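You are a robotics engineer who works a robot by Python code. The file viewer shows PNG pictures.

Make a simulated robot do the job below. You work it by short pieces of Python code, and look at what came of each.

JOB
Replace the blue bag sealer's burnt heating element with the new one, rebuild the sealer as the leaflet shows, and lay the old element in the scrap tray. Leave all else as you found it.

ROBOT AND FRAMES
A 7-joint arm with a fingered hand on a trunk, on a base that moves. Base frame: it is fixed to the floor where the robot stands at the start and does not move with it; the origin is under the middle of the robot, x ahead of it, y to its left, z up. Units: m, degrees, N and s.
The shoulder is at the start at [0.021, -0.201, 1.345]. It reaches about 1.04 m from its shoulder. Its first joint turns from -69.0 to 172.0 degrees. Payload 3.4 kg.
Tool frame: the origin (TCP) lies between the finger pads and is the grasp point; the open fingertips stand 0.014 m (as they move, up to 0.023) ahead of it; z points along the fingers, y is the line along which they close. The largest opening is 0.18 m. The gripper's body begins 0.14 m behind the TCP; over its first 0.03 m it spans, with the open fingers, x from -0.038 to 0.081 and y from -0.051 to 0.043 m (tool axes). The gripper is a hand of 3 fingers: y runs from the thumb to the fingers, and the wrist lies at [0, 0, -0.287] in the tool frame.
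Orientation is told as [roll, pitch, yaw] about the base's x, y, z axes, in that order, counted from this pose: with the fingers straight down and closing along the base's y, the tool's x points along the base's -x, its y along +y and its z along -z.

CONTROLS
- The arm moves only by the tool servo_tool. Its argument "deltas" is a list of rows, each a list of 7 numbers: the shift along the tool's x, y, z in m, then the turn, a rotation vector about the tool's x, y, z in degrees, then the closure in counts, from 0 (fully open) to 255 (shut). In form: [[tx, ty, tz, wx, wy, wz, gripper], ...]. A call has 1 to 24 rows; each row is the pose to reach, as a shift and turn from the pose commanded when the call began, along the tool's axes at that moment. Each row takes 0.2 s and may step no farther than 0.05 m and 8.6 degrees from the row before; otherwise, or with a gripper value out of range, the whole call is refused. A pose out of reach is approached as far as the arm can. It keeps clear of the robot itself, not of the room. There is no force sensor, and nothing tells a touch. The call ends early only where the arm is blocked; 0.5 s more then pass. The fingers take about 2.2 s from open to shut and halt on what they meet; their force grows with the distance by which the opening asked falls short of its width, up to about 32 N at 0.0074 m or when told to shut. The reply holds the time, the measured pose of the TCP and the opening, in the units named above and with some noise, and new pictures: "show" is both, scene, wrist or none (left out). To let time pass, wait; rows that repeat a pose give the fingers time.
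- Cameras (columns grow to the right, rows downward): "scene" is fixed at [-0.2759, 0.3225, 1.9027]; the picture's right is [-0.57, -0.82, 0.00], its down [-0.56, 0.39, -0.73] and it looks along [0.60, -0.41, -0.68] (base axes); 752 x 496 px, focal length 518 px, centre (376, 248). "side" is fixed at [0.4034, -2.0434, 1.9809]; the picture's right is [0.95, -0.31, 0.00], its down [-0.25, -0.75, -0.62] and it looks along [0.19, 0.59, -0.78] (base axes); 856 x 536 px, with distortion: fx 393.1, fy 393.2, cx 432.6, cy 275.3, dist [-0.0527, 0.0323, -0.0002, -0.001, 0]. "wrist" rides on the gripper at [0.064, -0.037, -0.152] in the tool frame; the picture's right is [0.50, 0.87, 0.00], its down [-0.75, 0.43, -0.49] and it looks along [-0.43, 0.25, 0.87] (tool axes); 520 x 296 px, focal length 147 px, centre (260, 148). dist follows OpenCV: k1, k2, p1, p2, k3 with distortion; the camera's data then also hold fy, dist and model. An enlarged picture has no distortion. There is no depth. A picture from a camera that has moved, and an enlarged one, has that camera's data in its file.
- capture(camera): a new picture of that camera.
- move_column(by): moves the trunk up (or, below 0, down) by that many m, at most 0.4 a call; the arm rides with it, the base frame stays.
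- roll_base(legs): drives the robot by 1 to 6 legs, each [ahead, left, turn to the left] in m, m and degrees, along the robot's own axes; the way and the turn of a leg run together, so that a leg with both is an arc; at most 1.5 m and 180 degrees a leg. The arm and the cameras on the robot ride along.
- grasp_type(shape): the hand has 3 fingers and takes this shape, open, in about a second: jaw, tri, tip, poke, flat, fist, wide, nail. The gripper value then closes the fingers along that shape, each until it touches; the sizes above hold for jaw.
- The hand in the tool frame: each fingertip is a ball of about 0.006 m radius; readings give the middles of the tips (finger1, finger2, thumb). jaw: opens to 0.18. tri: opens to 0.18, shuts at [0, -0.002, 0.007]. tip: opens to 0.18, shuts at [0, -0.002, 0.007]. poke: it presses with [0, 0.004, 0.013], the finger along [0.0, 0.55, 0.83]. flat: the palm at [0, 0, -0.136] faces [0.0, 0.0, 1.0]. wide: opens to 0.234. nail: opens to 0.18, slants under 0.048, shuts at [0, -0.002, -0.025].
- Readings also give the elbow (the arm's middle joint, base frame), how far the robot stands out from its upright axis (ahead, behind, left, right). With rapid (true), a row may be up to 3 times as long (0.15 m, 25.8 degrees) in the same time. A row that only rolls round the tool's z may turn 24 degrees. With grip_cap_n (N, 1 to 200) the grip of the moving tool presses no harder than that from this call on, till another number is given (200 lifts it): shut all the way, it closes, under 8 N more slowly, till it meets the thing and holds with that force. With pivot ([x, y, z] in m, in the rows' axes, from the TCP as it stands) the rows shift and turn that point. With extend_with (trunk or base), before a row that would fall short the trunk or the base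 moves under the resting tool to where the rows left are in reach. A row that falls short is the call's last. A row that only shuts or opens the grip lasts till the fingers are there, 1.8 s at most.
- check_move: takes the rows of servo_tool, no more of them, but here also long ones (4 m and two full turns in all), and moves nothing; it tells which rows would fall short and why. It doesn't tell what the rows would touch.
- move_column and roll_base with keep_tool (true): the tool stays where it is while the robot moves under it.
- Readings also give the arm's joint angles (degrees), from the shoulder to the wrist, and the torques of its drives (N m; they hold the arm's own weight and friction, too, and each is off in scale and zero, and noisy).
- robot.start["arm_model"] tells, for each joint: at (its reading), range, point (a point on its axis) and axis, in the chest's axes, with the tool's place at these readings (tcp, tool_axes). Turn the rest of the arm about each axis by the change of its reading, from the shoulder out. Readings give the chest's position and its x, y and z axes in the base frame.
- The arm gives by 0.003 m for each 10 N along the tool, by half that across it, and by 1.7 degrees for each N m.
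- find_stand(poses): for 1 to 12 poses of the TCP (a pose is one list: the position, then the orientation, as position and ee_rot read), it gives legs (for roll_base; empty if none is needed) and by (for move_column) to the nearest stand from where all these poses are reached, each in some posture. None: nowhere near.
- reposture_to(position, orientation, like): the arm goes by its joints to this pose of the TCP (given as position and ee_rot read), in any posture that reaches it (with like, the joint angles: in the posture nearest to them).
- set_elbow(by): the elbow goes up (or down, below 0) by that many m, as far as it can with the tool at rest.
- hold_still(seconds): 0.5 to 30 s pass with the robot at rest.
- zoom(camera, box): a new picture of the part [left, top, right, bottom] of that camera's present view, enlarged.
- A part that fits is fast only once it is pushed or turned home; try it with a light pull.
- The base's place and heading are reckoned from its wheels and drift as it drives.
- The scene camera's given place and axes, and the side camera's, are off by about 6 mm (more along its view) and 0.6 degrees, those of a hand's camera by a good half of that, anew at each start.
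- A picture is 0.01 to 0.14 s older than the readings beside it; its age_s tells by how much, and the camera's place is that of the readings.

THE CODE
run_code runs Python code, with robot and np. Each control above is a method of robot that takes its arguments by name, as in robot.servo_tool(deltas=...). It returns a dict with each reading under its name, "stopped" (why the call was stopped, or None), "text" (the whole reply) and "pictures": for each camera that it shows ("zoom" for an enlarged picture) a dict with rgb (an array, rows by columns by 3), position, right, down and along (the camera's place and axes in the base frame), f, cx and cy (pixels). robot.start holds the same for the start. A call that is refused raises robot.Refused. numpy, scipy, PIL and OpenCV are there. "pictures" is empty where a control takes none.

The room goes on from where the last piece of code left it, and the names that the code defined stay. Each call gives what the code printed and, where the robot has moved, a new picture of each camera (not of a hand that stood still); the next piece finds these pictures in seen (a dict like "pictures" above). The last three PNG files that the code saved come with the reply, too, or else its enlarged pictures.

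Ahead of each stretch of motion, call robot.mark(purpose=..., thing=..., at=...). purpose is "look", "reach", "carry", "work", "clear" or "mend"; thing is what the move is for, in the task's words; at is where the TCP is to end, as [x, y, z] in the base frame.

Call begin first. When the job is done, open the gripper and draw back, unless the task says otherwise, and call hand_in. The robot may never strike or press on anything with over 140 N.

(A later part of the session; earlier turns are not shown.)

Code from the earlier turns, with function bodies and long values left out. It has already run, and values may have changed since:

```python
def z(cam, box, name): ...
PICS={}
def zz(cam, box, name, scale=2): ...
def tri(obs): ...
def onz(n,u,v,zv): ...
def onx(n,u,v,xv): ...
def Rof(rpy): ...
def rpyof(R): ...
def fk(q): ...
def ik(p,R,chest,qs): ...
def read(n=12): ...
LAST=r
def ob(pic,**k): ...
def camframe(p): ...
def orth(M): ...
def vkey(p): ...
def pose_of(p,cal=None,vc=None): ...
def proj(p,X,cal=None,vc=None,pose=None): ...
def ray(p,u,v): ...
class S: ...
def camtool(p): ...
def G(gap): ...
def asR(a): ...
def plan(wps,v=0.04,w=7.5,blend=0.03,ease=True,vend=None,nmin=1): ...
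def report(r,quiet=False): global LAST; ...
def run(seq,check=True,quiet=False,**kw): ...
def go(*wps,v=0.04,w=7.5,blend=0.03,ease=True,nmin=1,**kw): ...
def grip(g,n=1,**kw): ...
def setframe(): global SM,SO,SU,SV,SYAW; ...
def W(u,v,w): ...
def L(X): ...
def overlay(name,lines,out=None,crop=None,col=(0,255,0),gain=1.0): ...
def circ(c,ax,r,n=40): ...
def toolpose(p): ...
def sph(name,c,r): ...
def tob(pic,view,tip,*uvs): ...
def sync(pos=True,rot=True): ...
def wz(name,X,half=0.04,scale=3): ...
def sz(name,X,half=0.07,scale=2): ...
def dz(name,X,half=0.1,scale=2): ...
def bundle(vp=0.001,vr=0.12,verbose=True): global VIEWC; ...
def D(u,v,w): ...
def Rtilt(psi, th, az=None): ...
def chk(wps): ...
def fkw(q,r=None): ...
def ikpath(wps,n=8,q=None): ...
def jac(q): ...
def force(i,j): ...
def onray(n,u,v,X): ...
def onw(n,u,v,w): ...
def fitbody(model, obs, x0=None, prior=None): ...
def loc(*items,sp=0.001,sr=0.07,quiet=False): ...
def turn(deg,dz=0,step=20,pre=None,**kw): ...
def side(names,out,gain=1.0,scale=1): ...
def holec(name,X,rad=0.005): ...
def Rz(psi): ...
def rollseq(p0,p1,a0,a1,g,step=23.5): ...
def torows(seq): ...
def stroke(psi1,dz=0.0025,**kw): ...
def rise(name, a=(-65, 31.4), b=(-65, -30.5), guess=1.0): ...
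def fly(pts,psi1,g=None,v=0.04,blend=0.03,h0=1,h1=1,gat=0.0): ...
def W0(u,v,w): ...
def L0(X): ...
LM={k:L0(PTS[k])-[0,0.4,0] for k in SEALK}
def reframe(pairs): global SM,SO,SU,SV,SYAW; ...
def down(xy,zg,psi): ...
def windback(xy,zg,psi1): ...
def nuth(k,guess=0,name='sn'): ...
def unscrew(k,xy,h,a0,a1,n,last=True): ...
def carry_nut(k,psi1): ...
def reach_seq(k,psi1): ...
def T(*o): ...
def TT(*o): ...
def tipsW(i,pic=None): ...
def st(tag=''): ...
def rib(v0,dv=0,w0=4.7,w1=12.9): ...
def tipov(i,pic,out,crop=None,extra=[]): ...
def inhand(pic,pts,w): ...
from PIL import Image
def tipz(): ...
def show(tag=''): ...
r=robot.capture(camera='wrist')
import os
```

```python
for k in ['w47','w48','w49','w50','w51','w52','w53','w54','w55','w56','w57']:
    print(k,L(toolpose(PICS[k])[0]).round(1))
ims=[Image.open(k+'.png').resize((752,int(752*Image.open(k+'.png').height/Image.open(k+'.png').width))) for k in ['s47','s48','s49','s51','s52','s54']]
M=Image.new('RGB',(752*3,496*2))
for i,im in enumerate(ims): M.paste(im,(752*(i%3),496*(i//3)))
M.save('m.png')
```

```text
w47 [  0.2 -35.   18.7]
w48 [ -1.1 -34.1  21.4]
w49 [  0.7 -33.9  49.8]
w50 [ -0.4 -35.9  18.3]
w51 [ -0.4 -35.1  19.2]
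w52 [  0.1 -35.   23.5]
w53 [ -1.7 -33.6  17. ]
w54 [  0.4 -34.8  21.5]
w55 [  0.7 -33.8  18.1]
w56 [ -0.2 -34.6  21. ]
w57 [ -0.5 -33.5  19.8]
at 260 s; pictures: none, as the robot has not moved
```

View /workdir/runs/start0/s49.png

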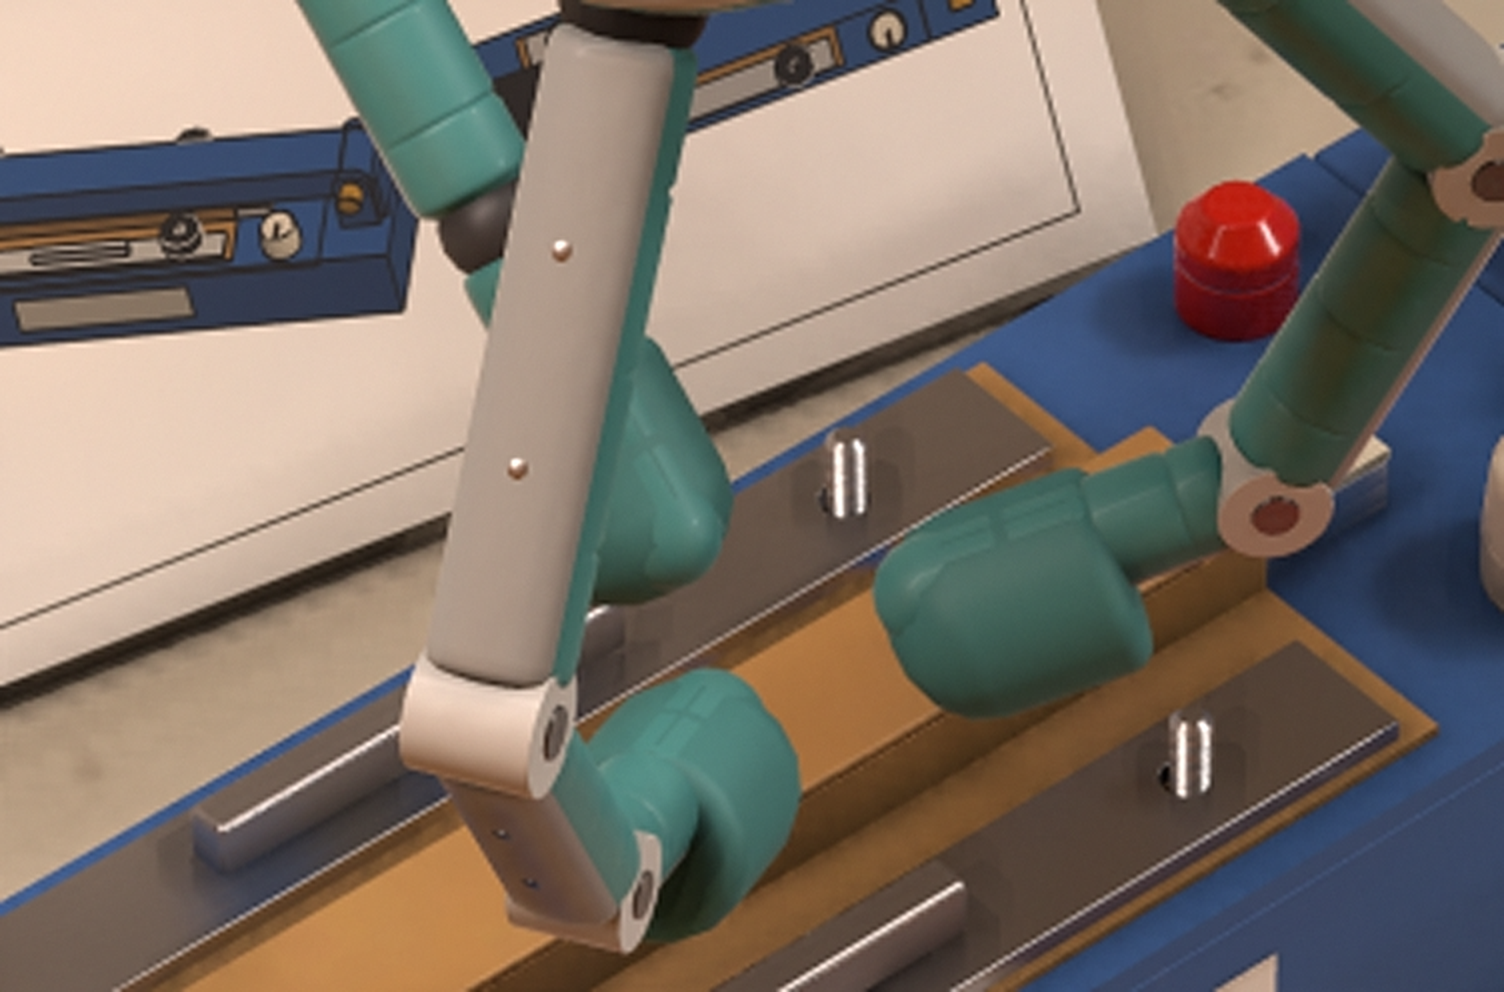

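View /workdir/runs/start0/w49.png

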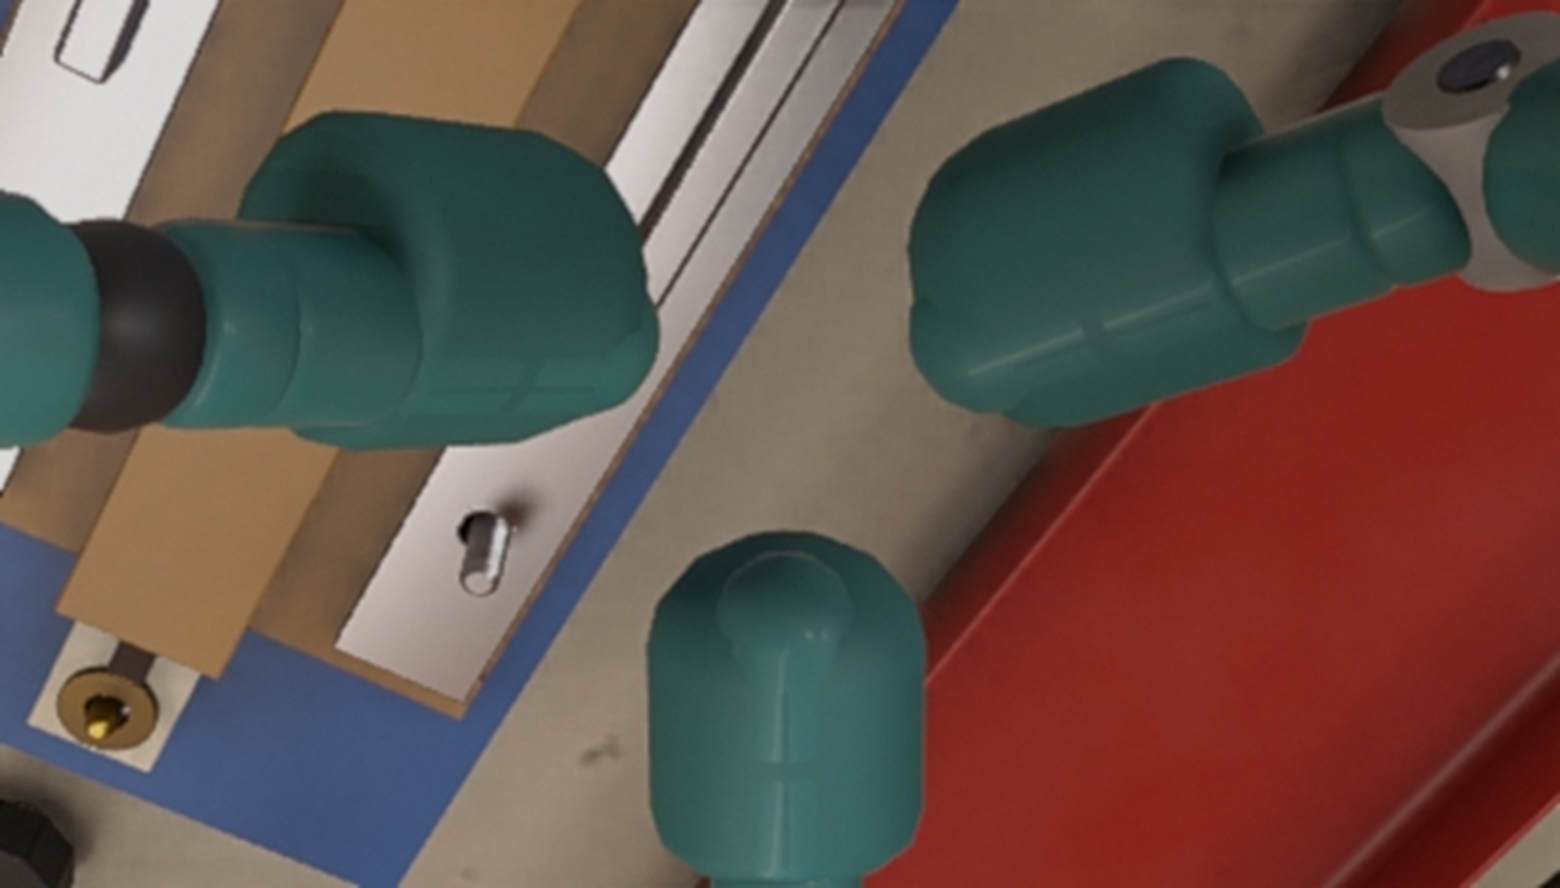

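View /workdir/runs/start0/d49.png

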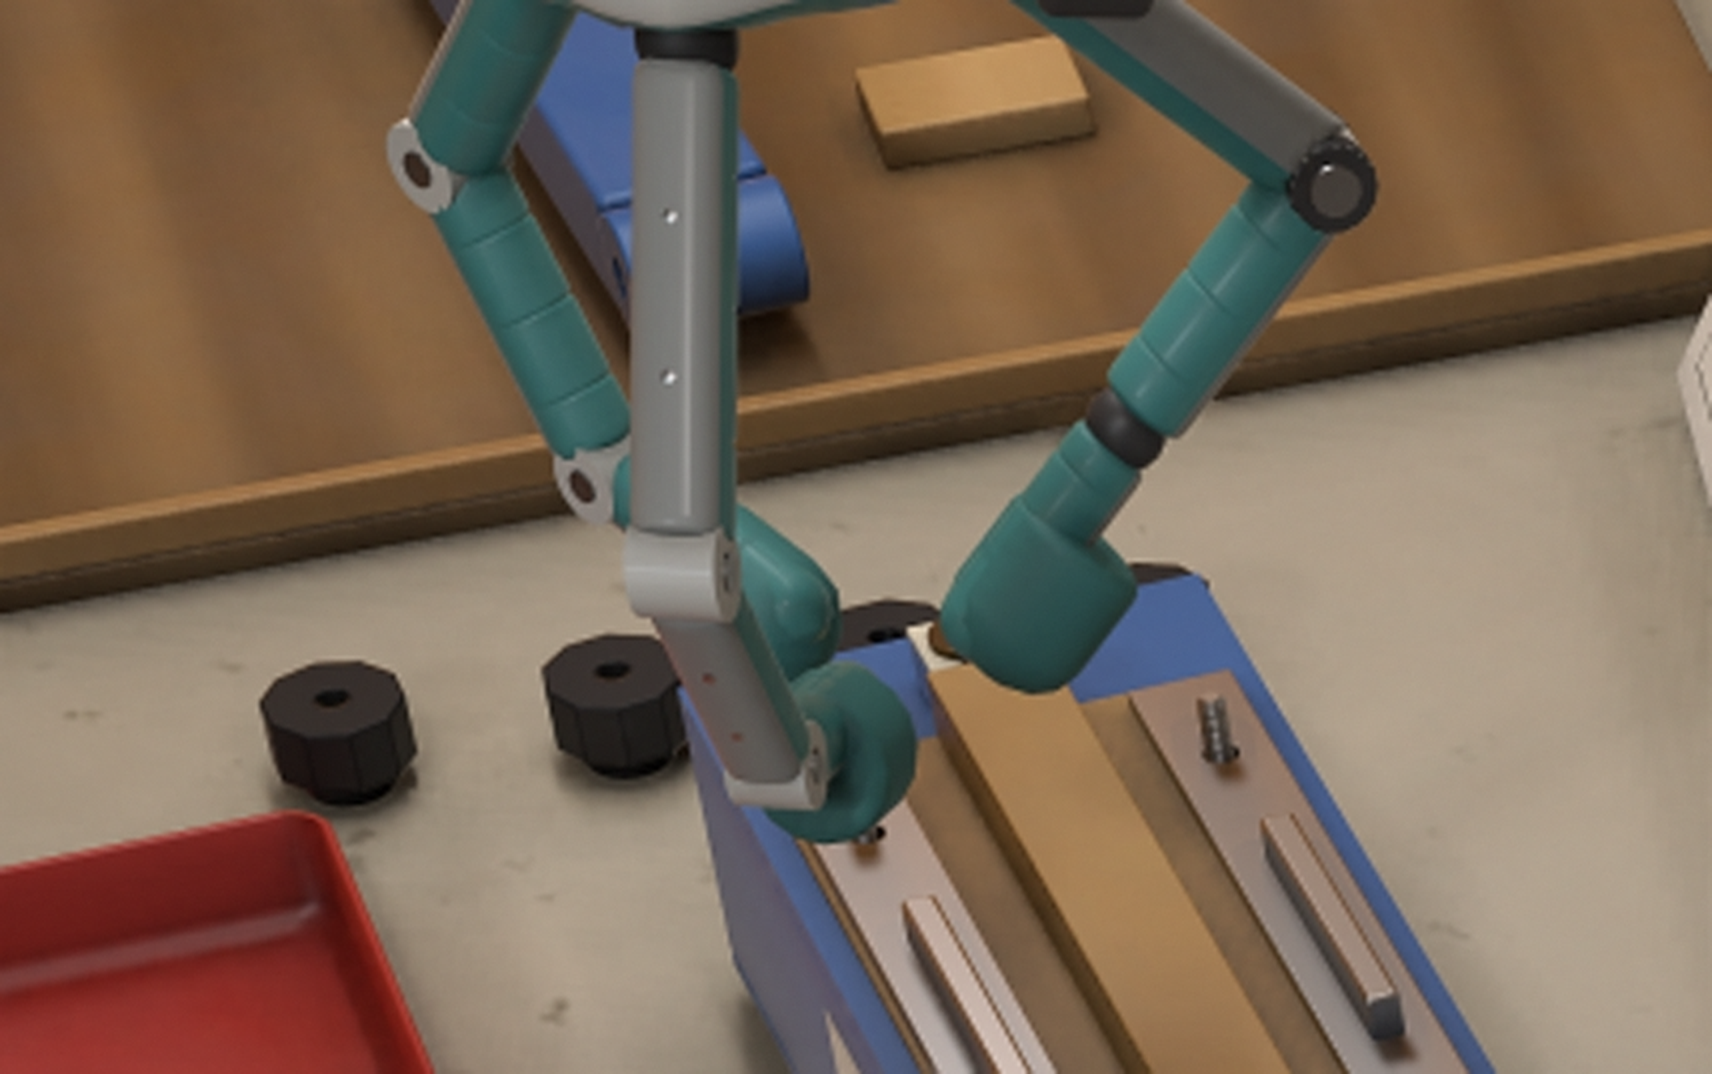

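```python
dz('d1',np.array([0.5,0.28,0.84]),0.22,2)
sz('s2',np.array([0.48,0.33,0.84]),0.16,2)
sz('s3',W(0,0,5),0.125,2)
def box(u0,u1,v0,v1,w,Wf=None):
    Wf=Wf or W
    return np.array([Wf(u0,v0,w),Wf(u1,v0,w),Wf(u1,v1,w),Wf(u0,v1,w),Wf(u0,v0,w)])
overlay('s3',[box(-95,95,-41,41,1.7),box(-95,95,-10.2,10.2,13.3),box(-90,90,-40,-22,4.7),box(-90,90,22,40,4.7),box(-30,30,28,34,12.9),box(-30,30,-34,-28,12.9)],'s3o',gain=1.5)
os.remove('s3.png')
print(LM)
```

```text
{'nFL': array([-64.9659, -30.8224,  21.077 ]), 'nFR': array([ 64.9659, -30.9776,  21.0397]), 'nBL': array([-64.99 ,  31.1  ,  20.944]), 'nBR': array([65.0152, 30.9385, 21.3594]), 'cFLt': array([-129.7691,  -45.5584,    0.0123]), 'cBLt': array([-129.7   ,   46.0053,   -0.1542]), 'cFLb': array([-129.1517,  -45.1536,  -50.2337]), 'labLt': array([-45.1687, -46.0221, -11.2858]), 'labLb': array([-44.9986, -46.2753, -39.4073]), 'labRt': array([ 65.1317, -45.9614, -11.6598]), 'labRb': array([ 64.8967, -46.3063, -39.4518]), 'cFRt': array([194.273 , -45.2411,  -0.0123]), 'cFRb': array([194.2507, -45.4611, -50.772 ]), 'seamt': array([150.4524, -45.7004,   0.3021]), 'dialm': array([125.8889, -35.4462,  18.832 ]), 'hole': array([174.7137, -22.0792,  33.4648]), 'covFL': array([-94.7217, -40.9808,   1.925 ]), 'covFR': array([ 94.7658, -41.1428,   1.6856]), 'covBR': array([94.8989, 40.8831,  1.2142]), 'covBL': array([-94.9393,  41.0597,   1.212 ])}
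at 260 s; pictures: d1.png, s2.png, s3o.png
```

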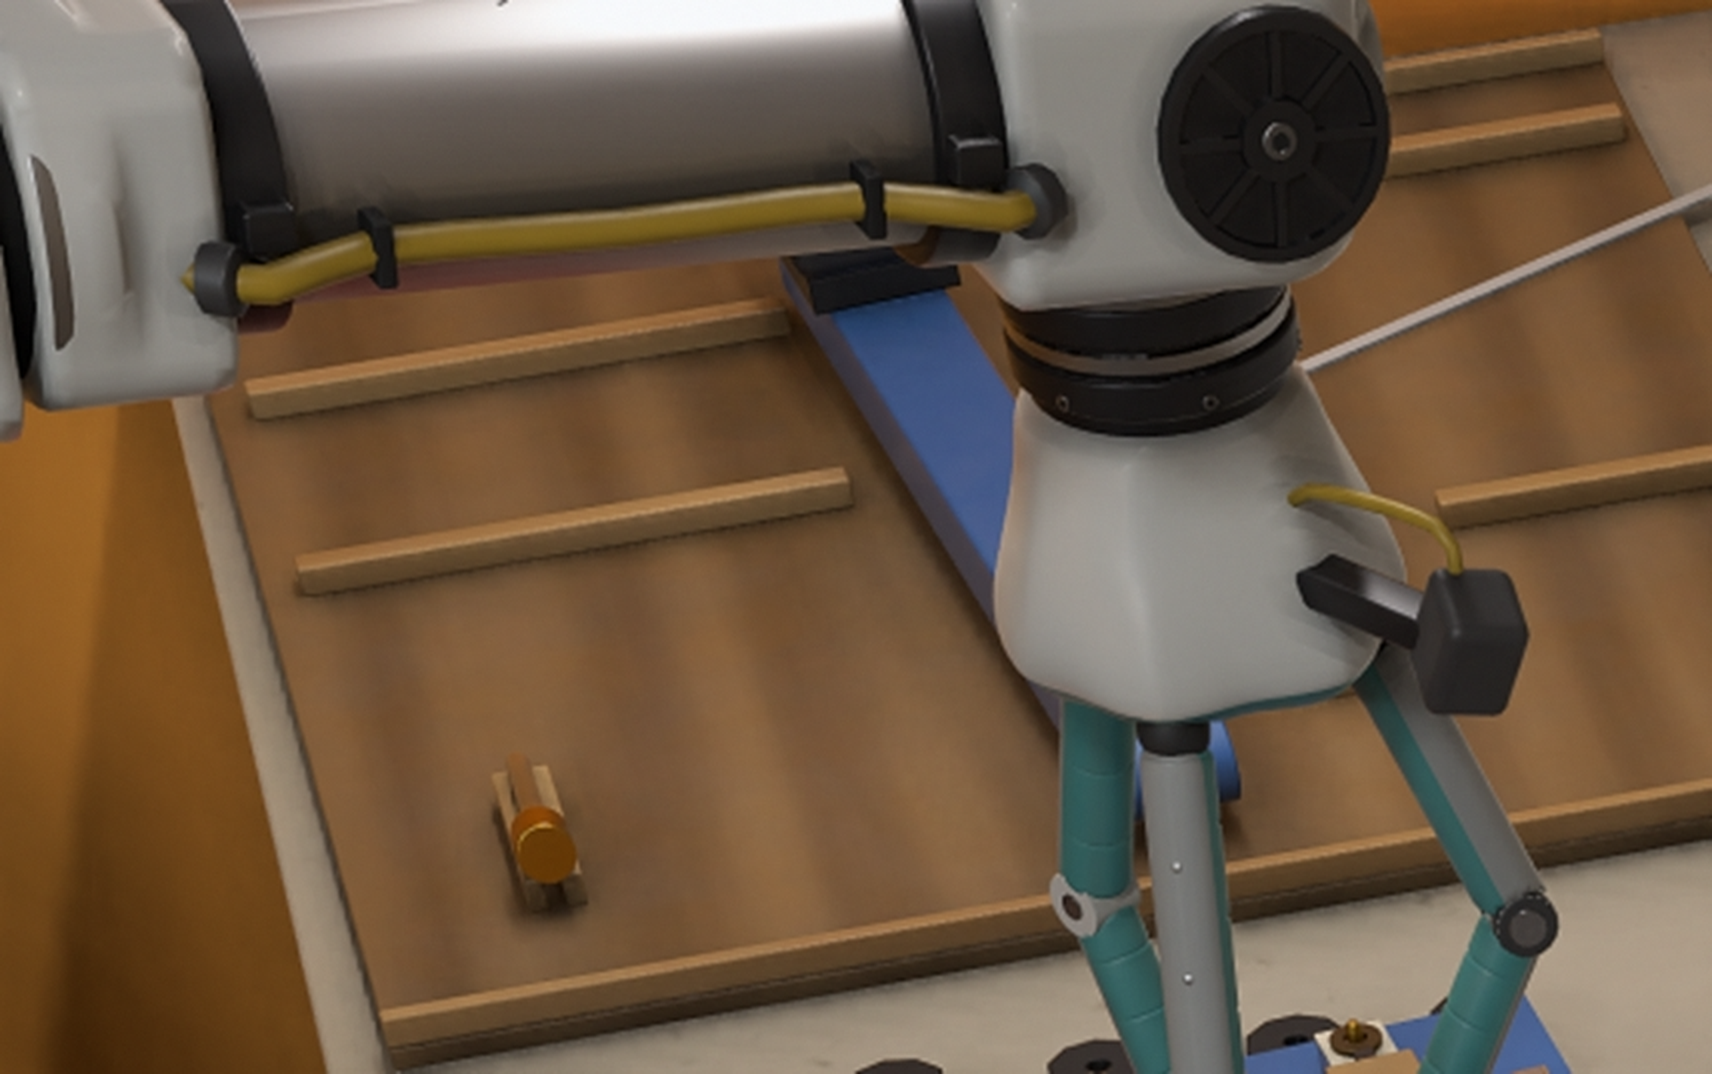

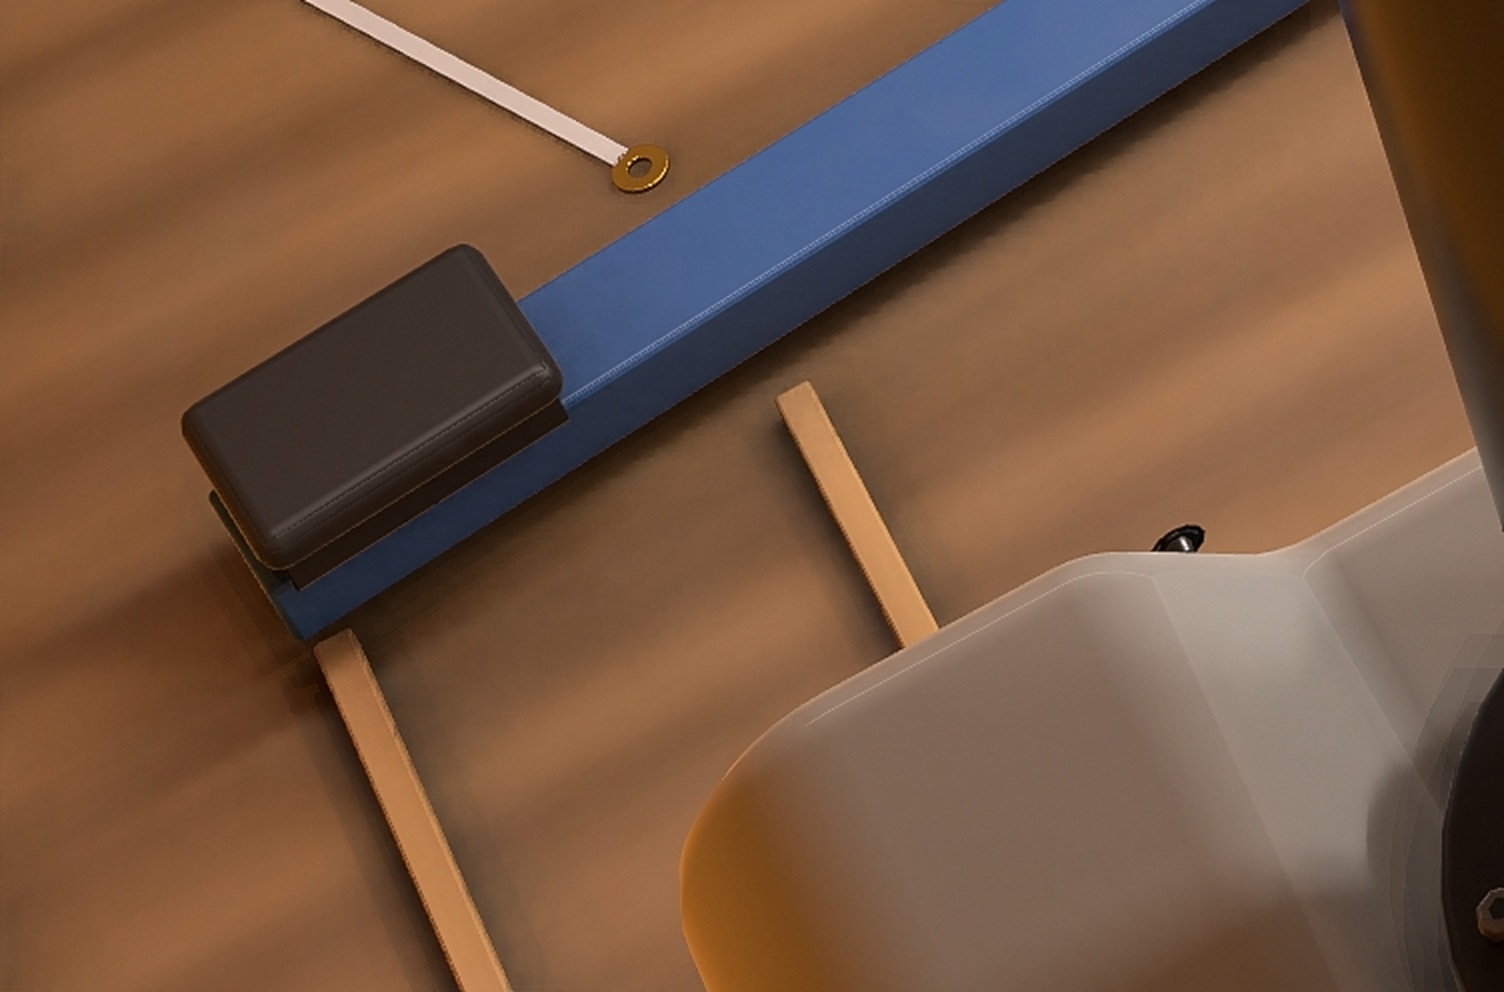

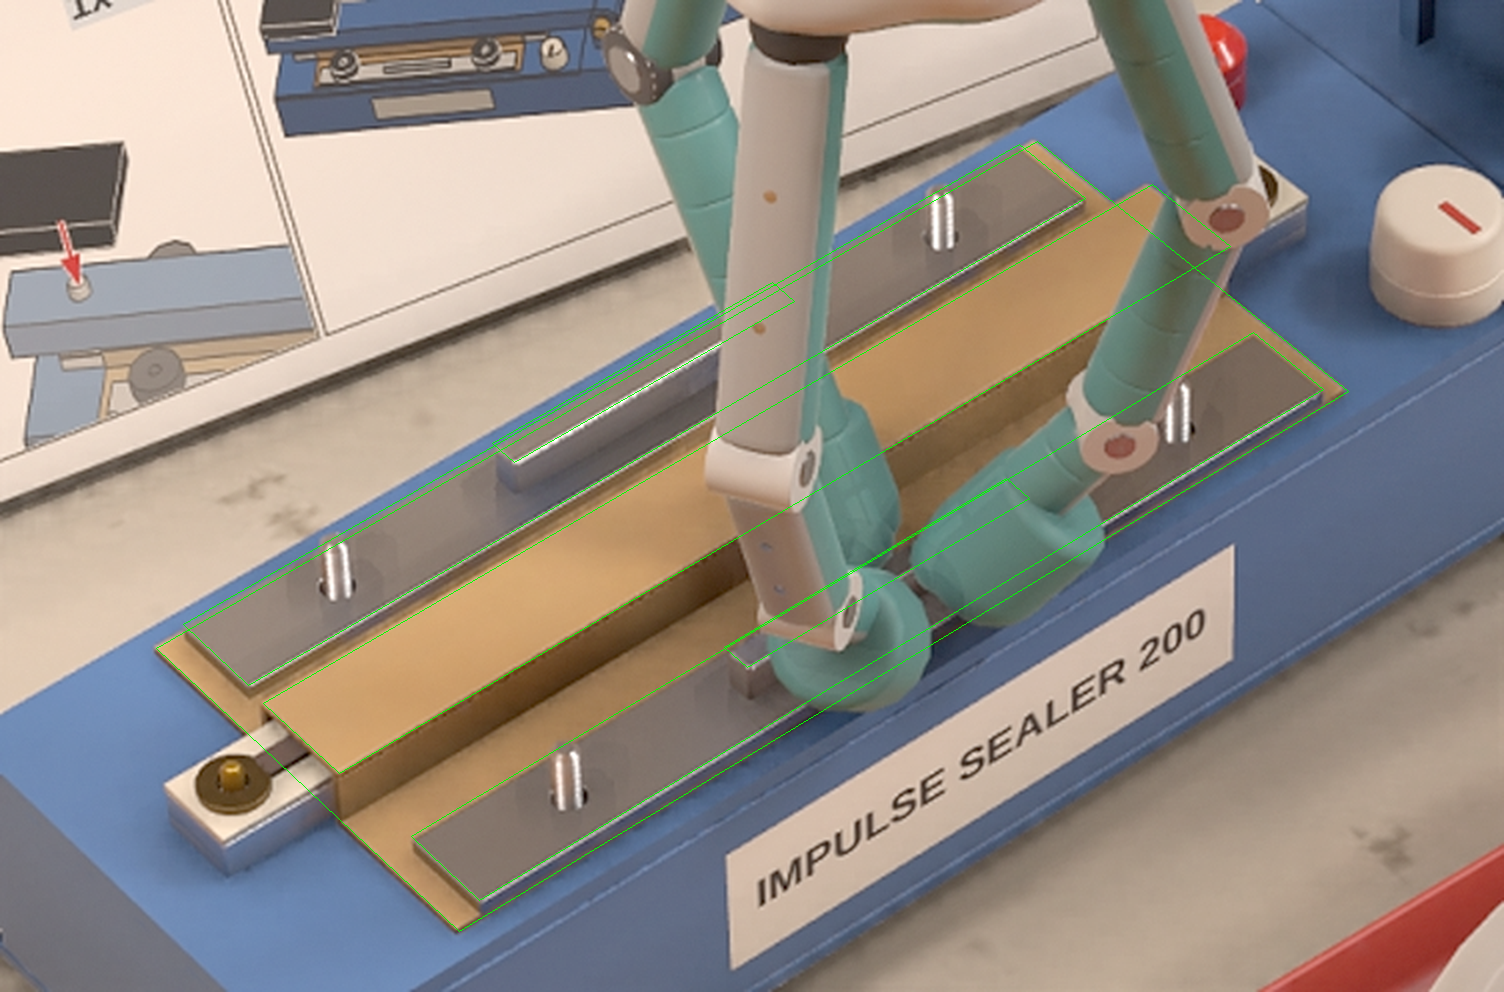

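```python
for n,a,b in (('r4b',(792,392),(845,473)),('r3b',(335,642),(781,303))):
    X,e=tri([('s2',*a),('d1',*b)]);print(n,X.round(4),e)
for n,b in (('r4f',(298,563)),('r3f',(248,388)),('r4b',(845,473)),('r3b',(781,303))):
    print(n,onz('d1',*b,0.8436).round(4))
for n,b in (('r4',(792,392)),('r4',(920,640)),('r3',(335,642)),('r3',(486,990)),('armcorner',(300,638)),('pad',(270,568)),('pad',(565,388))):
    print(n,onz('s2',*b,0.8436 if n[0]=='r' else 0.8365 if n[0]=='a' else 0.87).round(4))
```

```text
r4b [0.4991 0.3145 0.8435] [0.00012546318221528206, 0.00012546318221543962]
r3b [0.4963 0.414  0.8433] [0.00012444837509686582, 0.00012444837509706318]
r4f [0.3555 0.3105 0.8436]
r3f [0.353  0.4098 0.8436]
r4b [0.499  0.3142 0.8436]
r3b [0.4962 0.4132 0.8436]
r4 [0.4992 0.3145 0.8436]
r4 [0.427  0.3131 0.8436]
r3 [0.4963 0.414  0.8436]
r3 [0.4031 0.4121 0.8436]
armcorner [0.5066 0.4204 0.8365]
pad [0.5014 0.4178 0.87  ]
pad [0.5082 0.354  0.87  ]
at 260 s; pictures: none, as the robot has not moved
```

```python
PSI0=S.psi
ikpath([(W(0,-6,60),PSI0),((0.44,0.363,0.93),91.6),((0.44,0.363,0.86),91.6)])
robot.mark(purpose='reach',thing='cover with the clamp bars',at=[float(x) for x in W(0,-5.7,14.5)])
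g=G(0.031)
seq=[(W(0,-34.0,30),S.R.copy(),G(0.014)),(W(0,-27,35),S.R.copy(),G(0.026)),(W(0,-14,36),S.R.copy(),g),(W(0,-6.5,34),S.R.copy(),g),(W(0,-5.7,30),S.R.copy(),g),(W(0,-5.7,25.5),S.R.copy(),g),(W(0,-5.7,22),S.R.copy(),g)]
run(seq,quiet=True);I0=len(S.log)-1
def show(tag='',i0=None):
    F=force(I0 if i0 is None else i0,-1)[0];e=S.log[-1]
    print(tag,'t',LAST['time_s'],'cmd',L(e[0]).round(1),'read',L(e[2]).round(1),'cam',L(e[4]).round(1),tipz(),F,LAST['finger_gap'])
show(i0=69)
wz('w1',W(0,0,10),0.06,3);sz('s1',W(0,0,10),0.06,2)
print(tipov(-1,'s1','s1o'));tipov(-1,'w1','w1o')
```

```text
[ 0.573 -0.209  0.946] [ 91.  71. -94.  82. -90.  85.   5.] 0.0 elbow [ 0.23 -0.31  1.26]
[0.44  0.363 0.93 ] [ 88.  11. -93.  98. -94.  87.  86.] 0.0 elbow [0.46 0.01 1.24]
[0.44  0.363 0.86 ] [  83.   10.  -98.   96. -100.   82.   85.] 0.0 elbow [0.46 0.01 1.2 ]
 t 262.1 cmd [-0.  -5.7 22. ] read [-1.4 -4.5 22.2] cam [ 1.2 -5.2 21.8] [[18.8, 11.3, 6.2], [-19.4, 11.0, 7.3], [1.1, -23.3, 7.3]] [ 0.4 -1.3  0.8] 0.0315
[[20.0, -16.4, 15.6], [-18.2, -16.3, 14.6], [2.1, 18.1, 14.5]]
at 262 s; pictures: scene, wrist, side, s1.png, s1o.png, w1o.png
```

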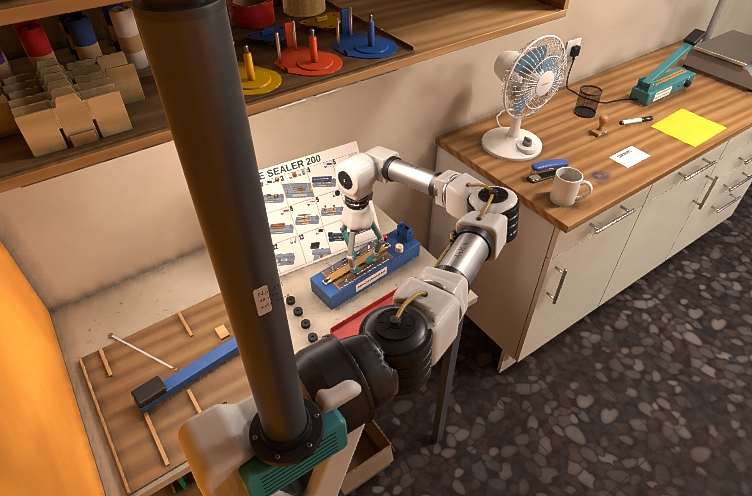

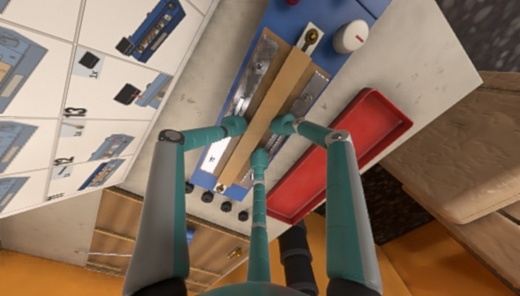

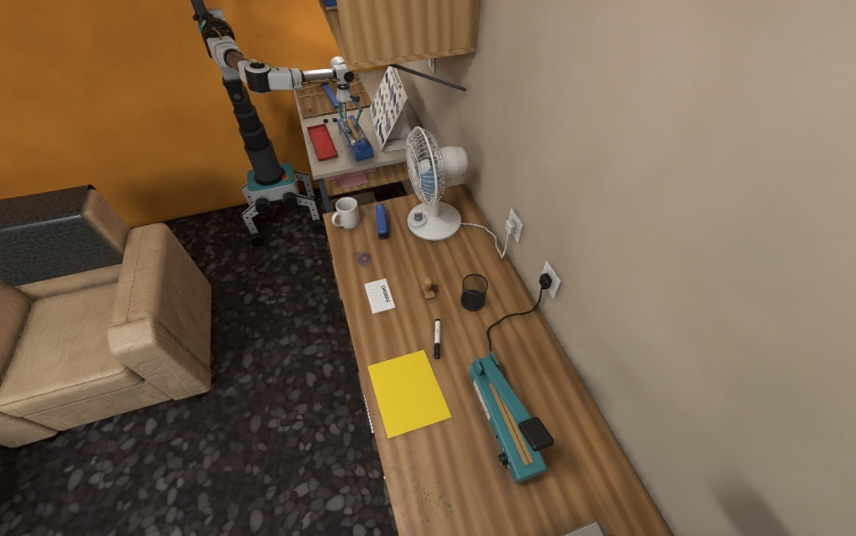

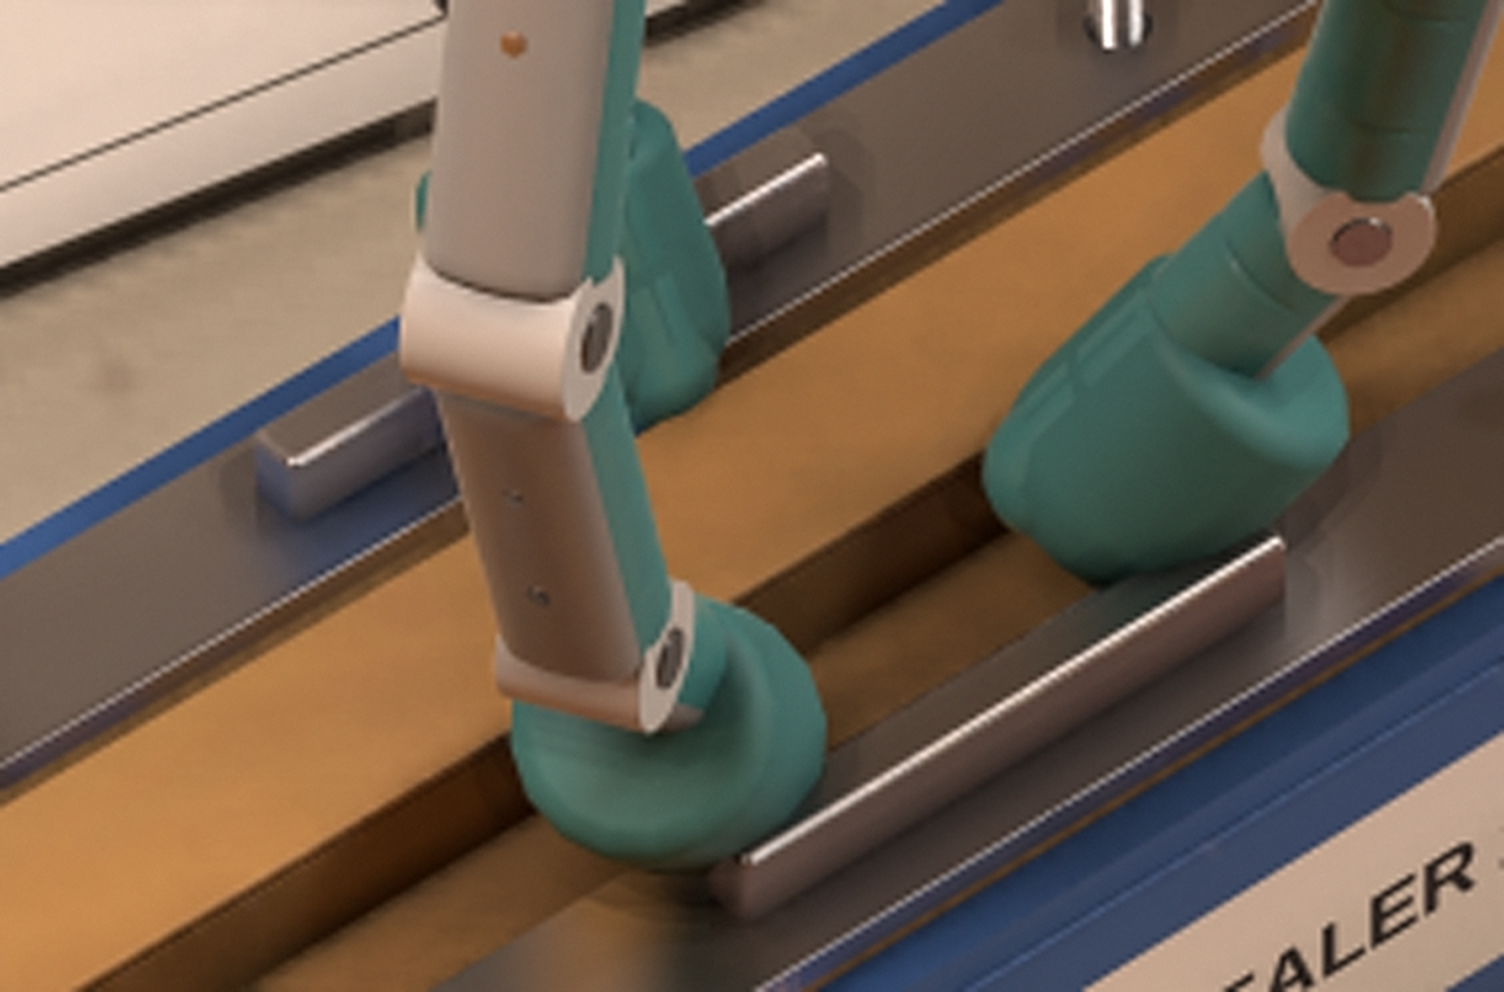

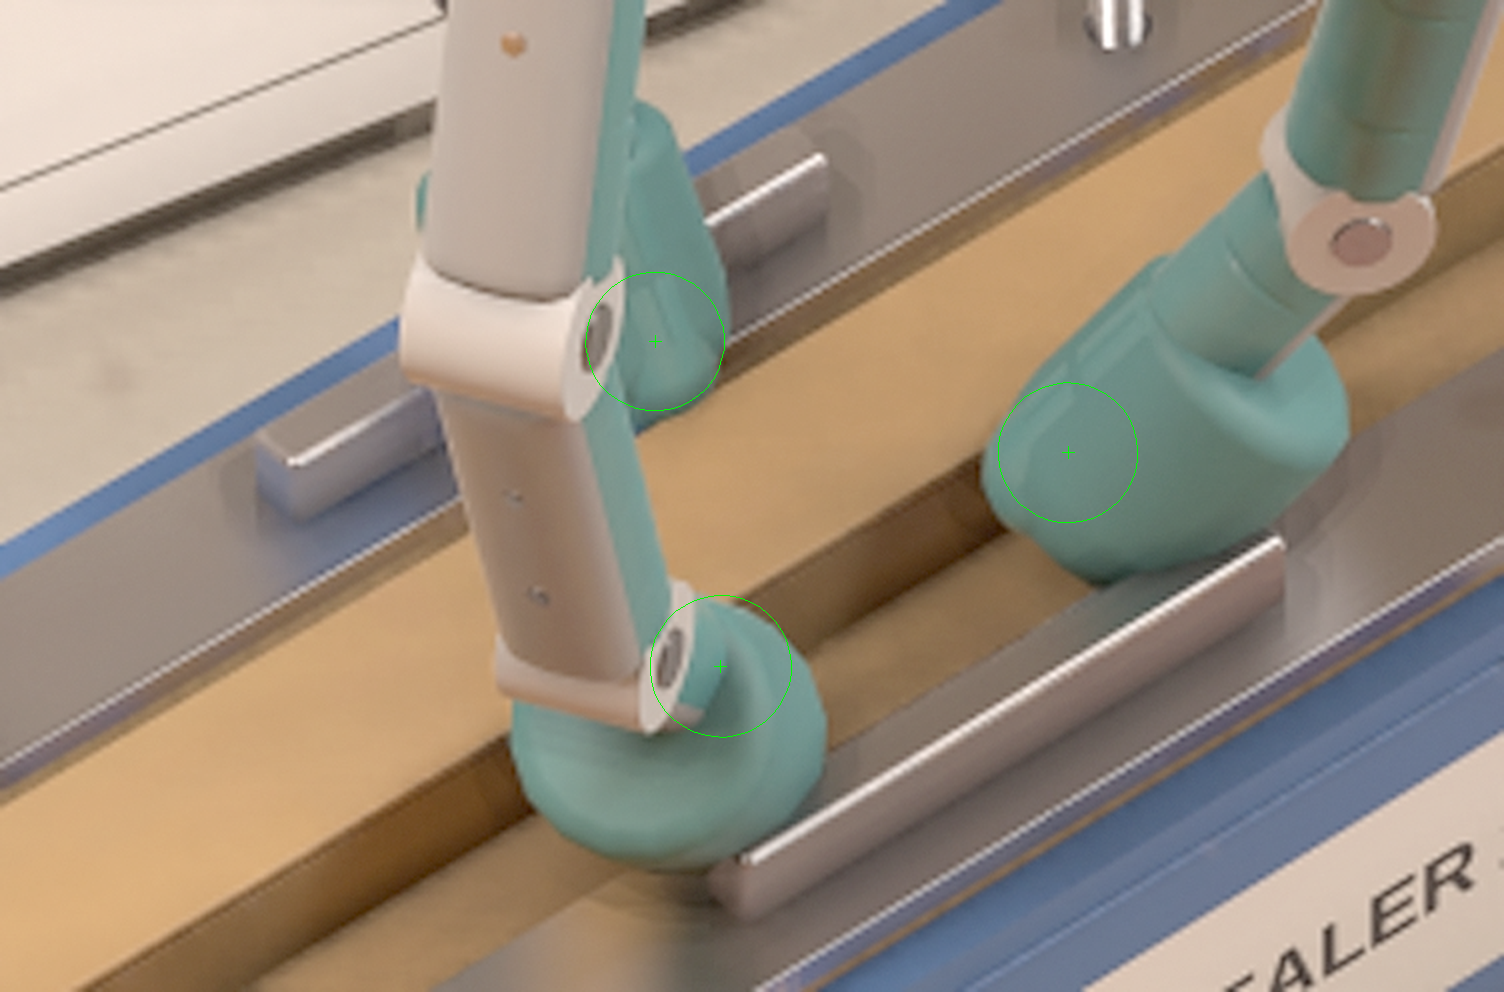

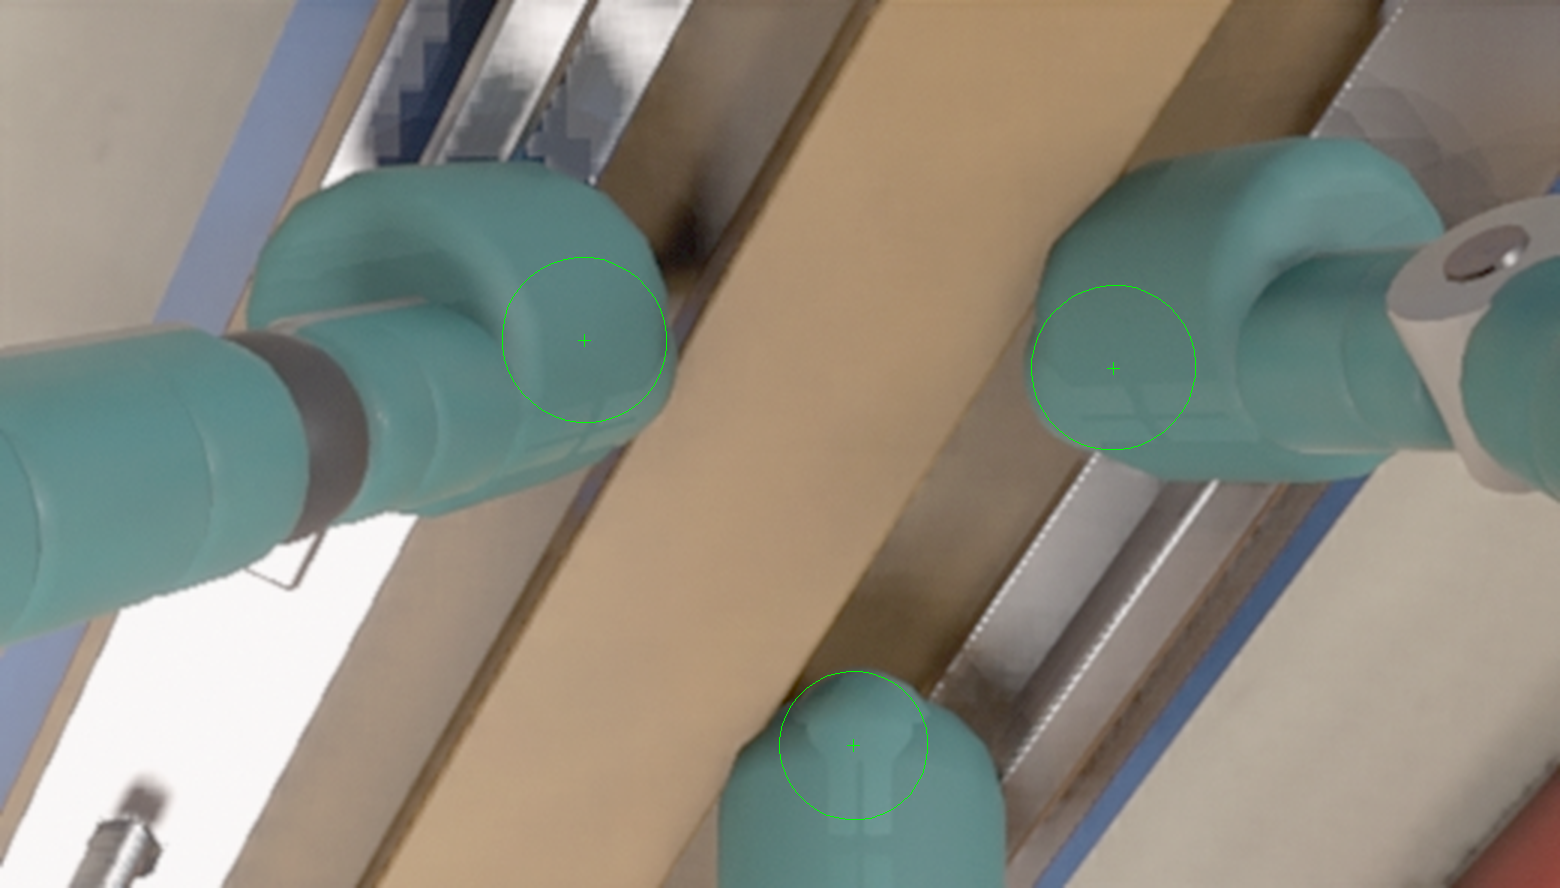

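```python
g=G(0.0265)
seq=[(W(0,-6.0,19.7),S.R.copy(),S.g),(W(0,-6.0,19.0),S.R.copy(),g),(W(0,-6.2,17.5),S.R.copy(),g),(W(0,-6.3,15.5),S.R.copy(),g),(W(0,-6.3,13.5),S.R.copy(),g)]
run(seq,quiet=True,check=False,grip_cap_n=1.5);show()
wz('w1',W(0,0,10),0.06,3);sz('s1',W(0,0,5),0.1,2)
print(tipov(-1,'s1','s1o'));tipov(-1,'w1','w1o')
```

```text
t 263.8 cmd [ 0.  -6.3 13.5] read [-1.5 -5.5 15.5] cam [-0.4 -5.4 13.9] [[16.1, 9.9, 5.8], [-16.0, 10.1, 6.2], [-0.2, -21.1, 6.9]] [-0.5 -0.7 -4.5] 0.0313
[[15.8, -15.2, 8.1], [-16.3, -15.5, 7.7], [-0.7, 15.7, 7.0]]
at 264 s; pictures: scene, wrist, side, s1.png, s1o.png, w1o.png
```

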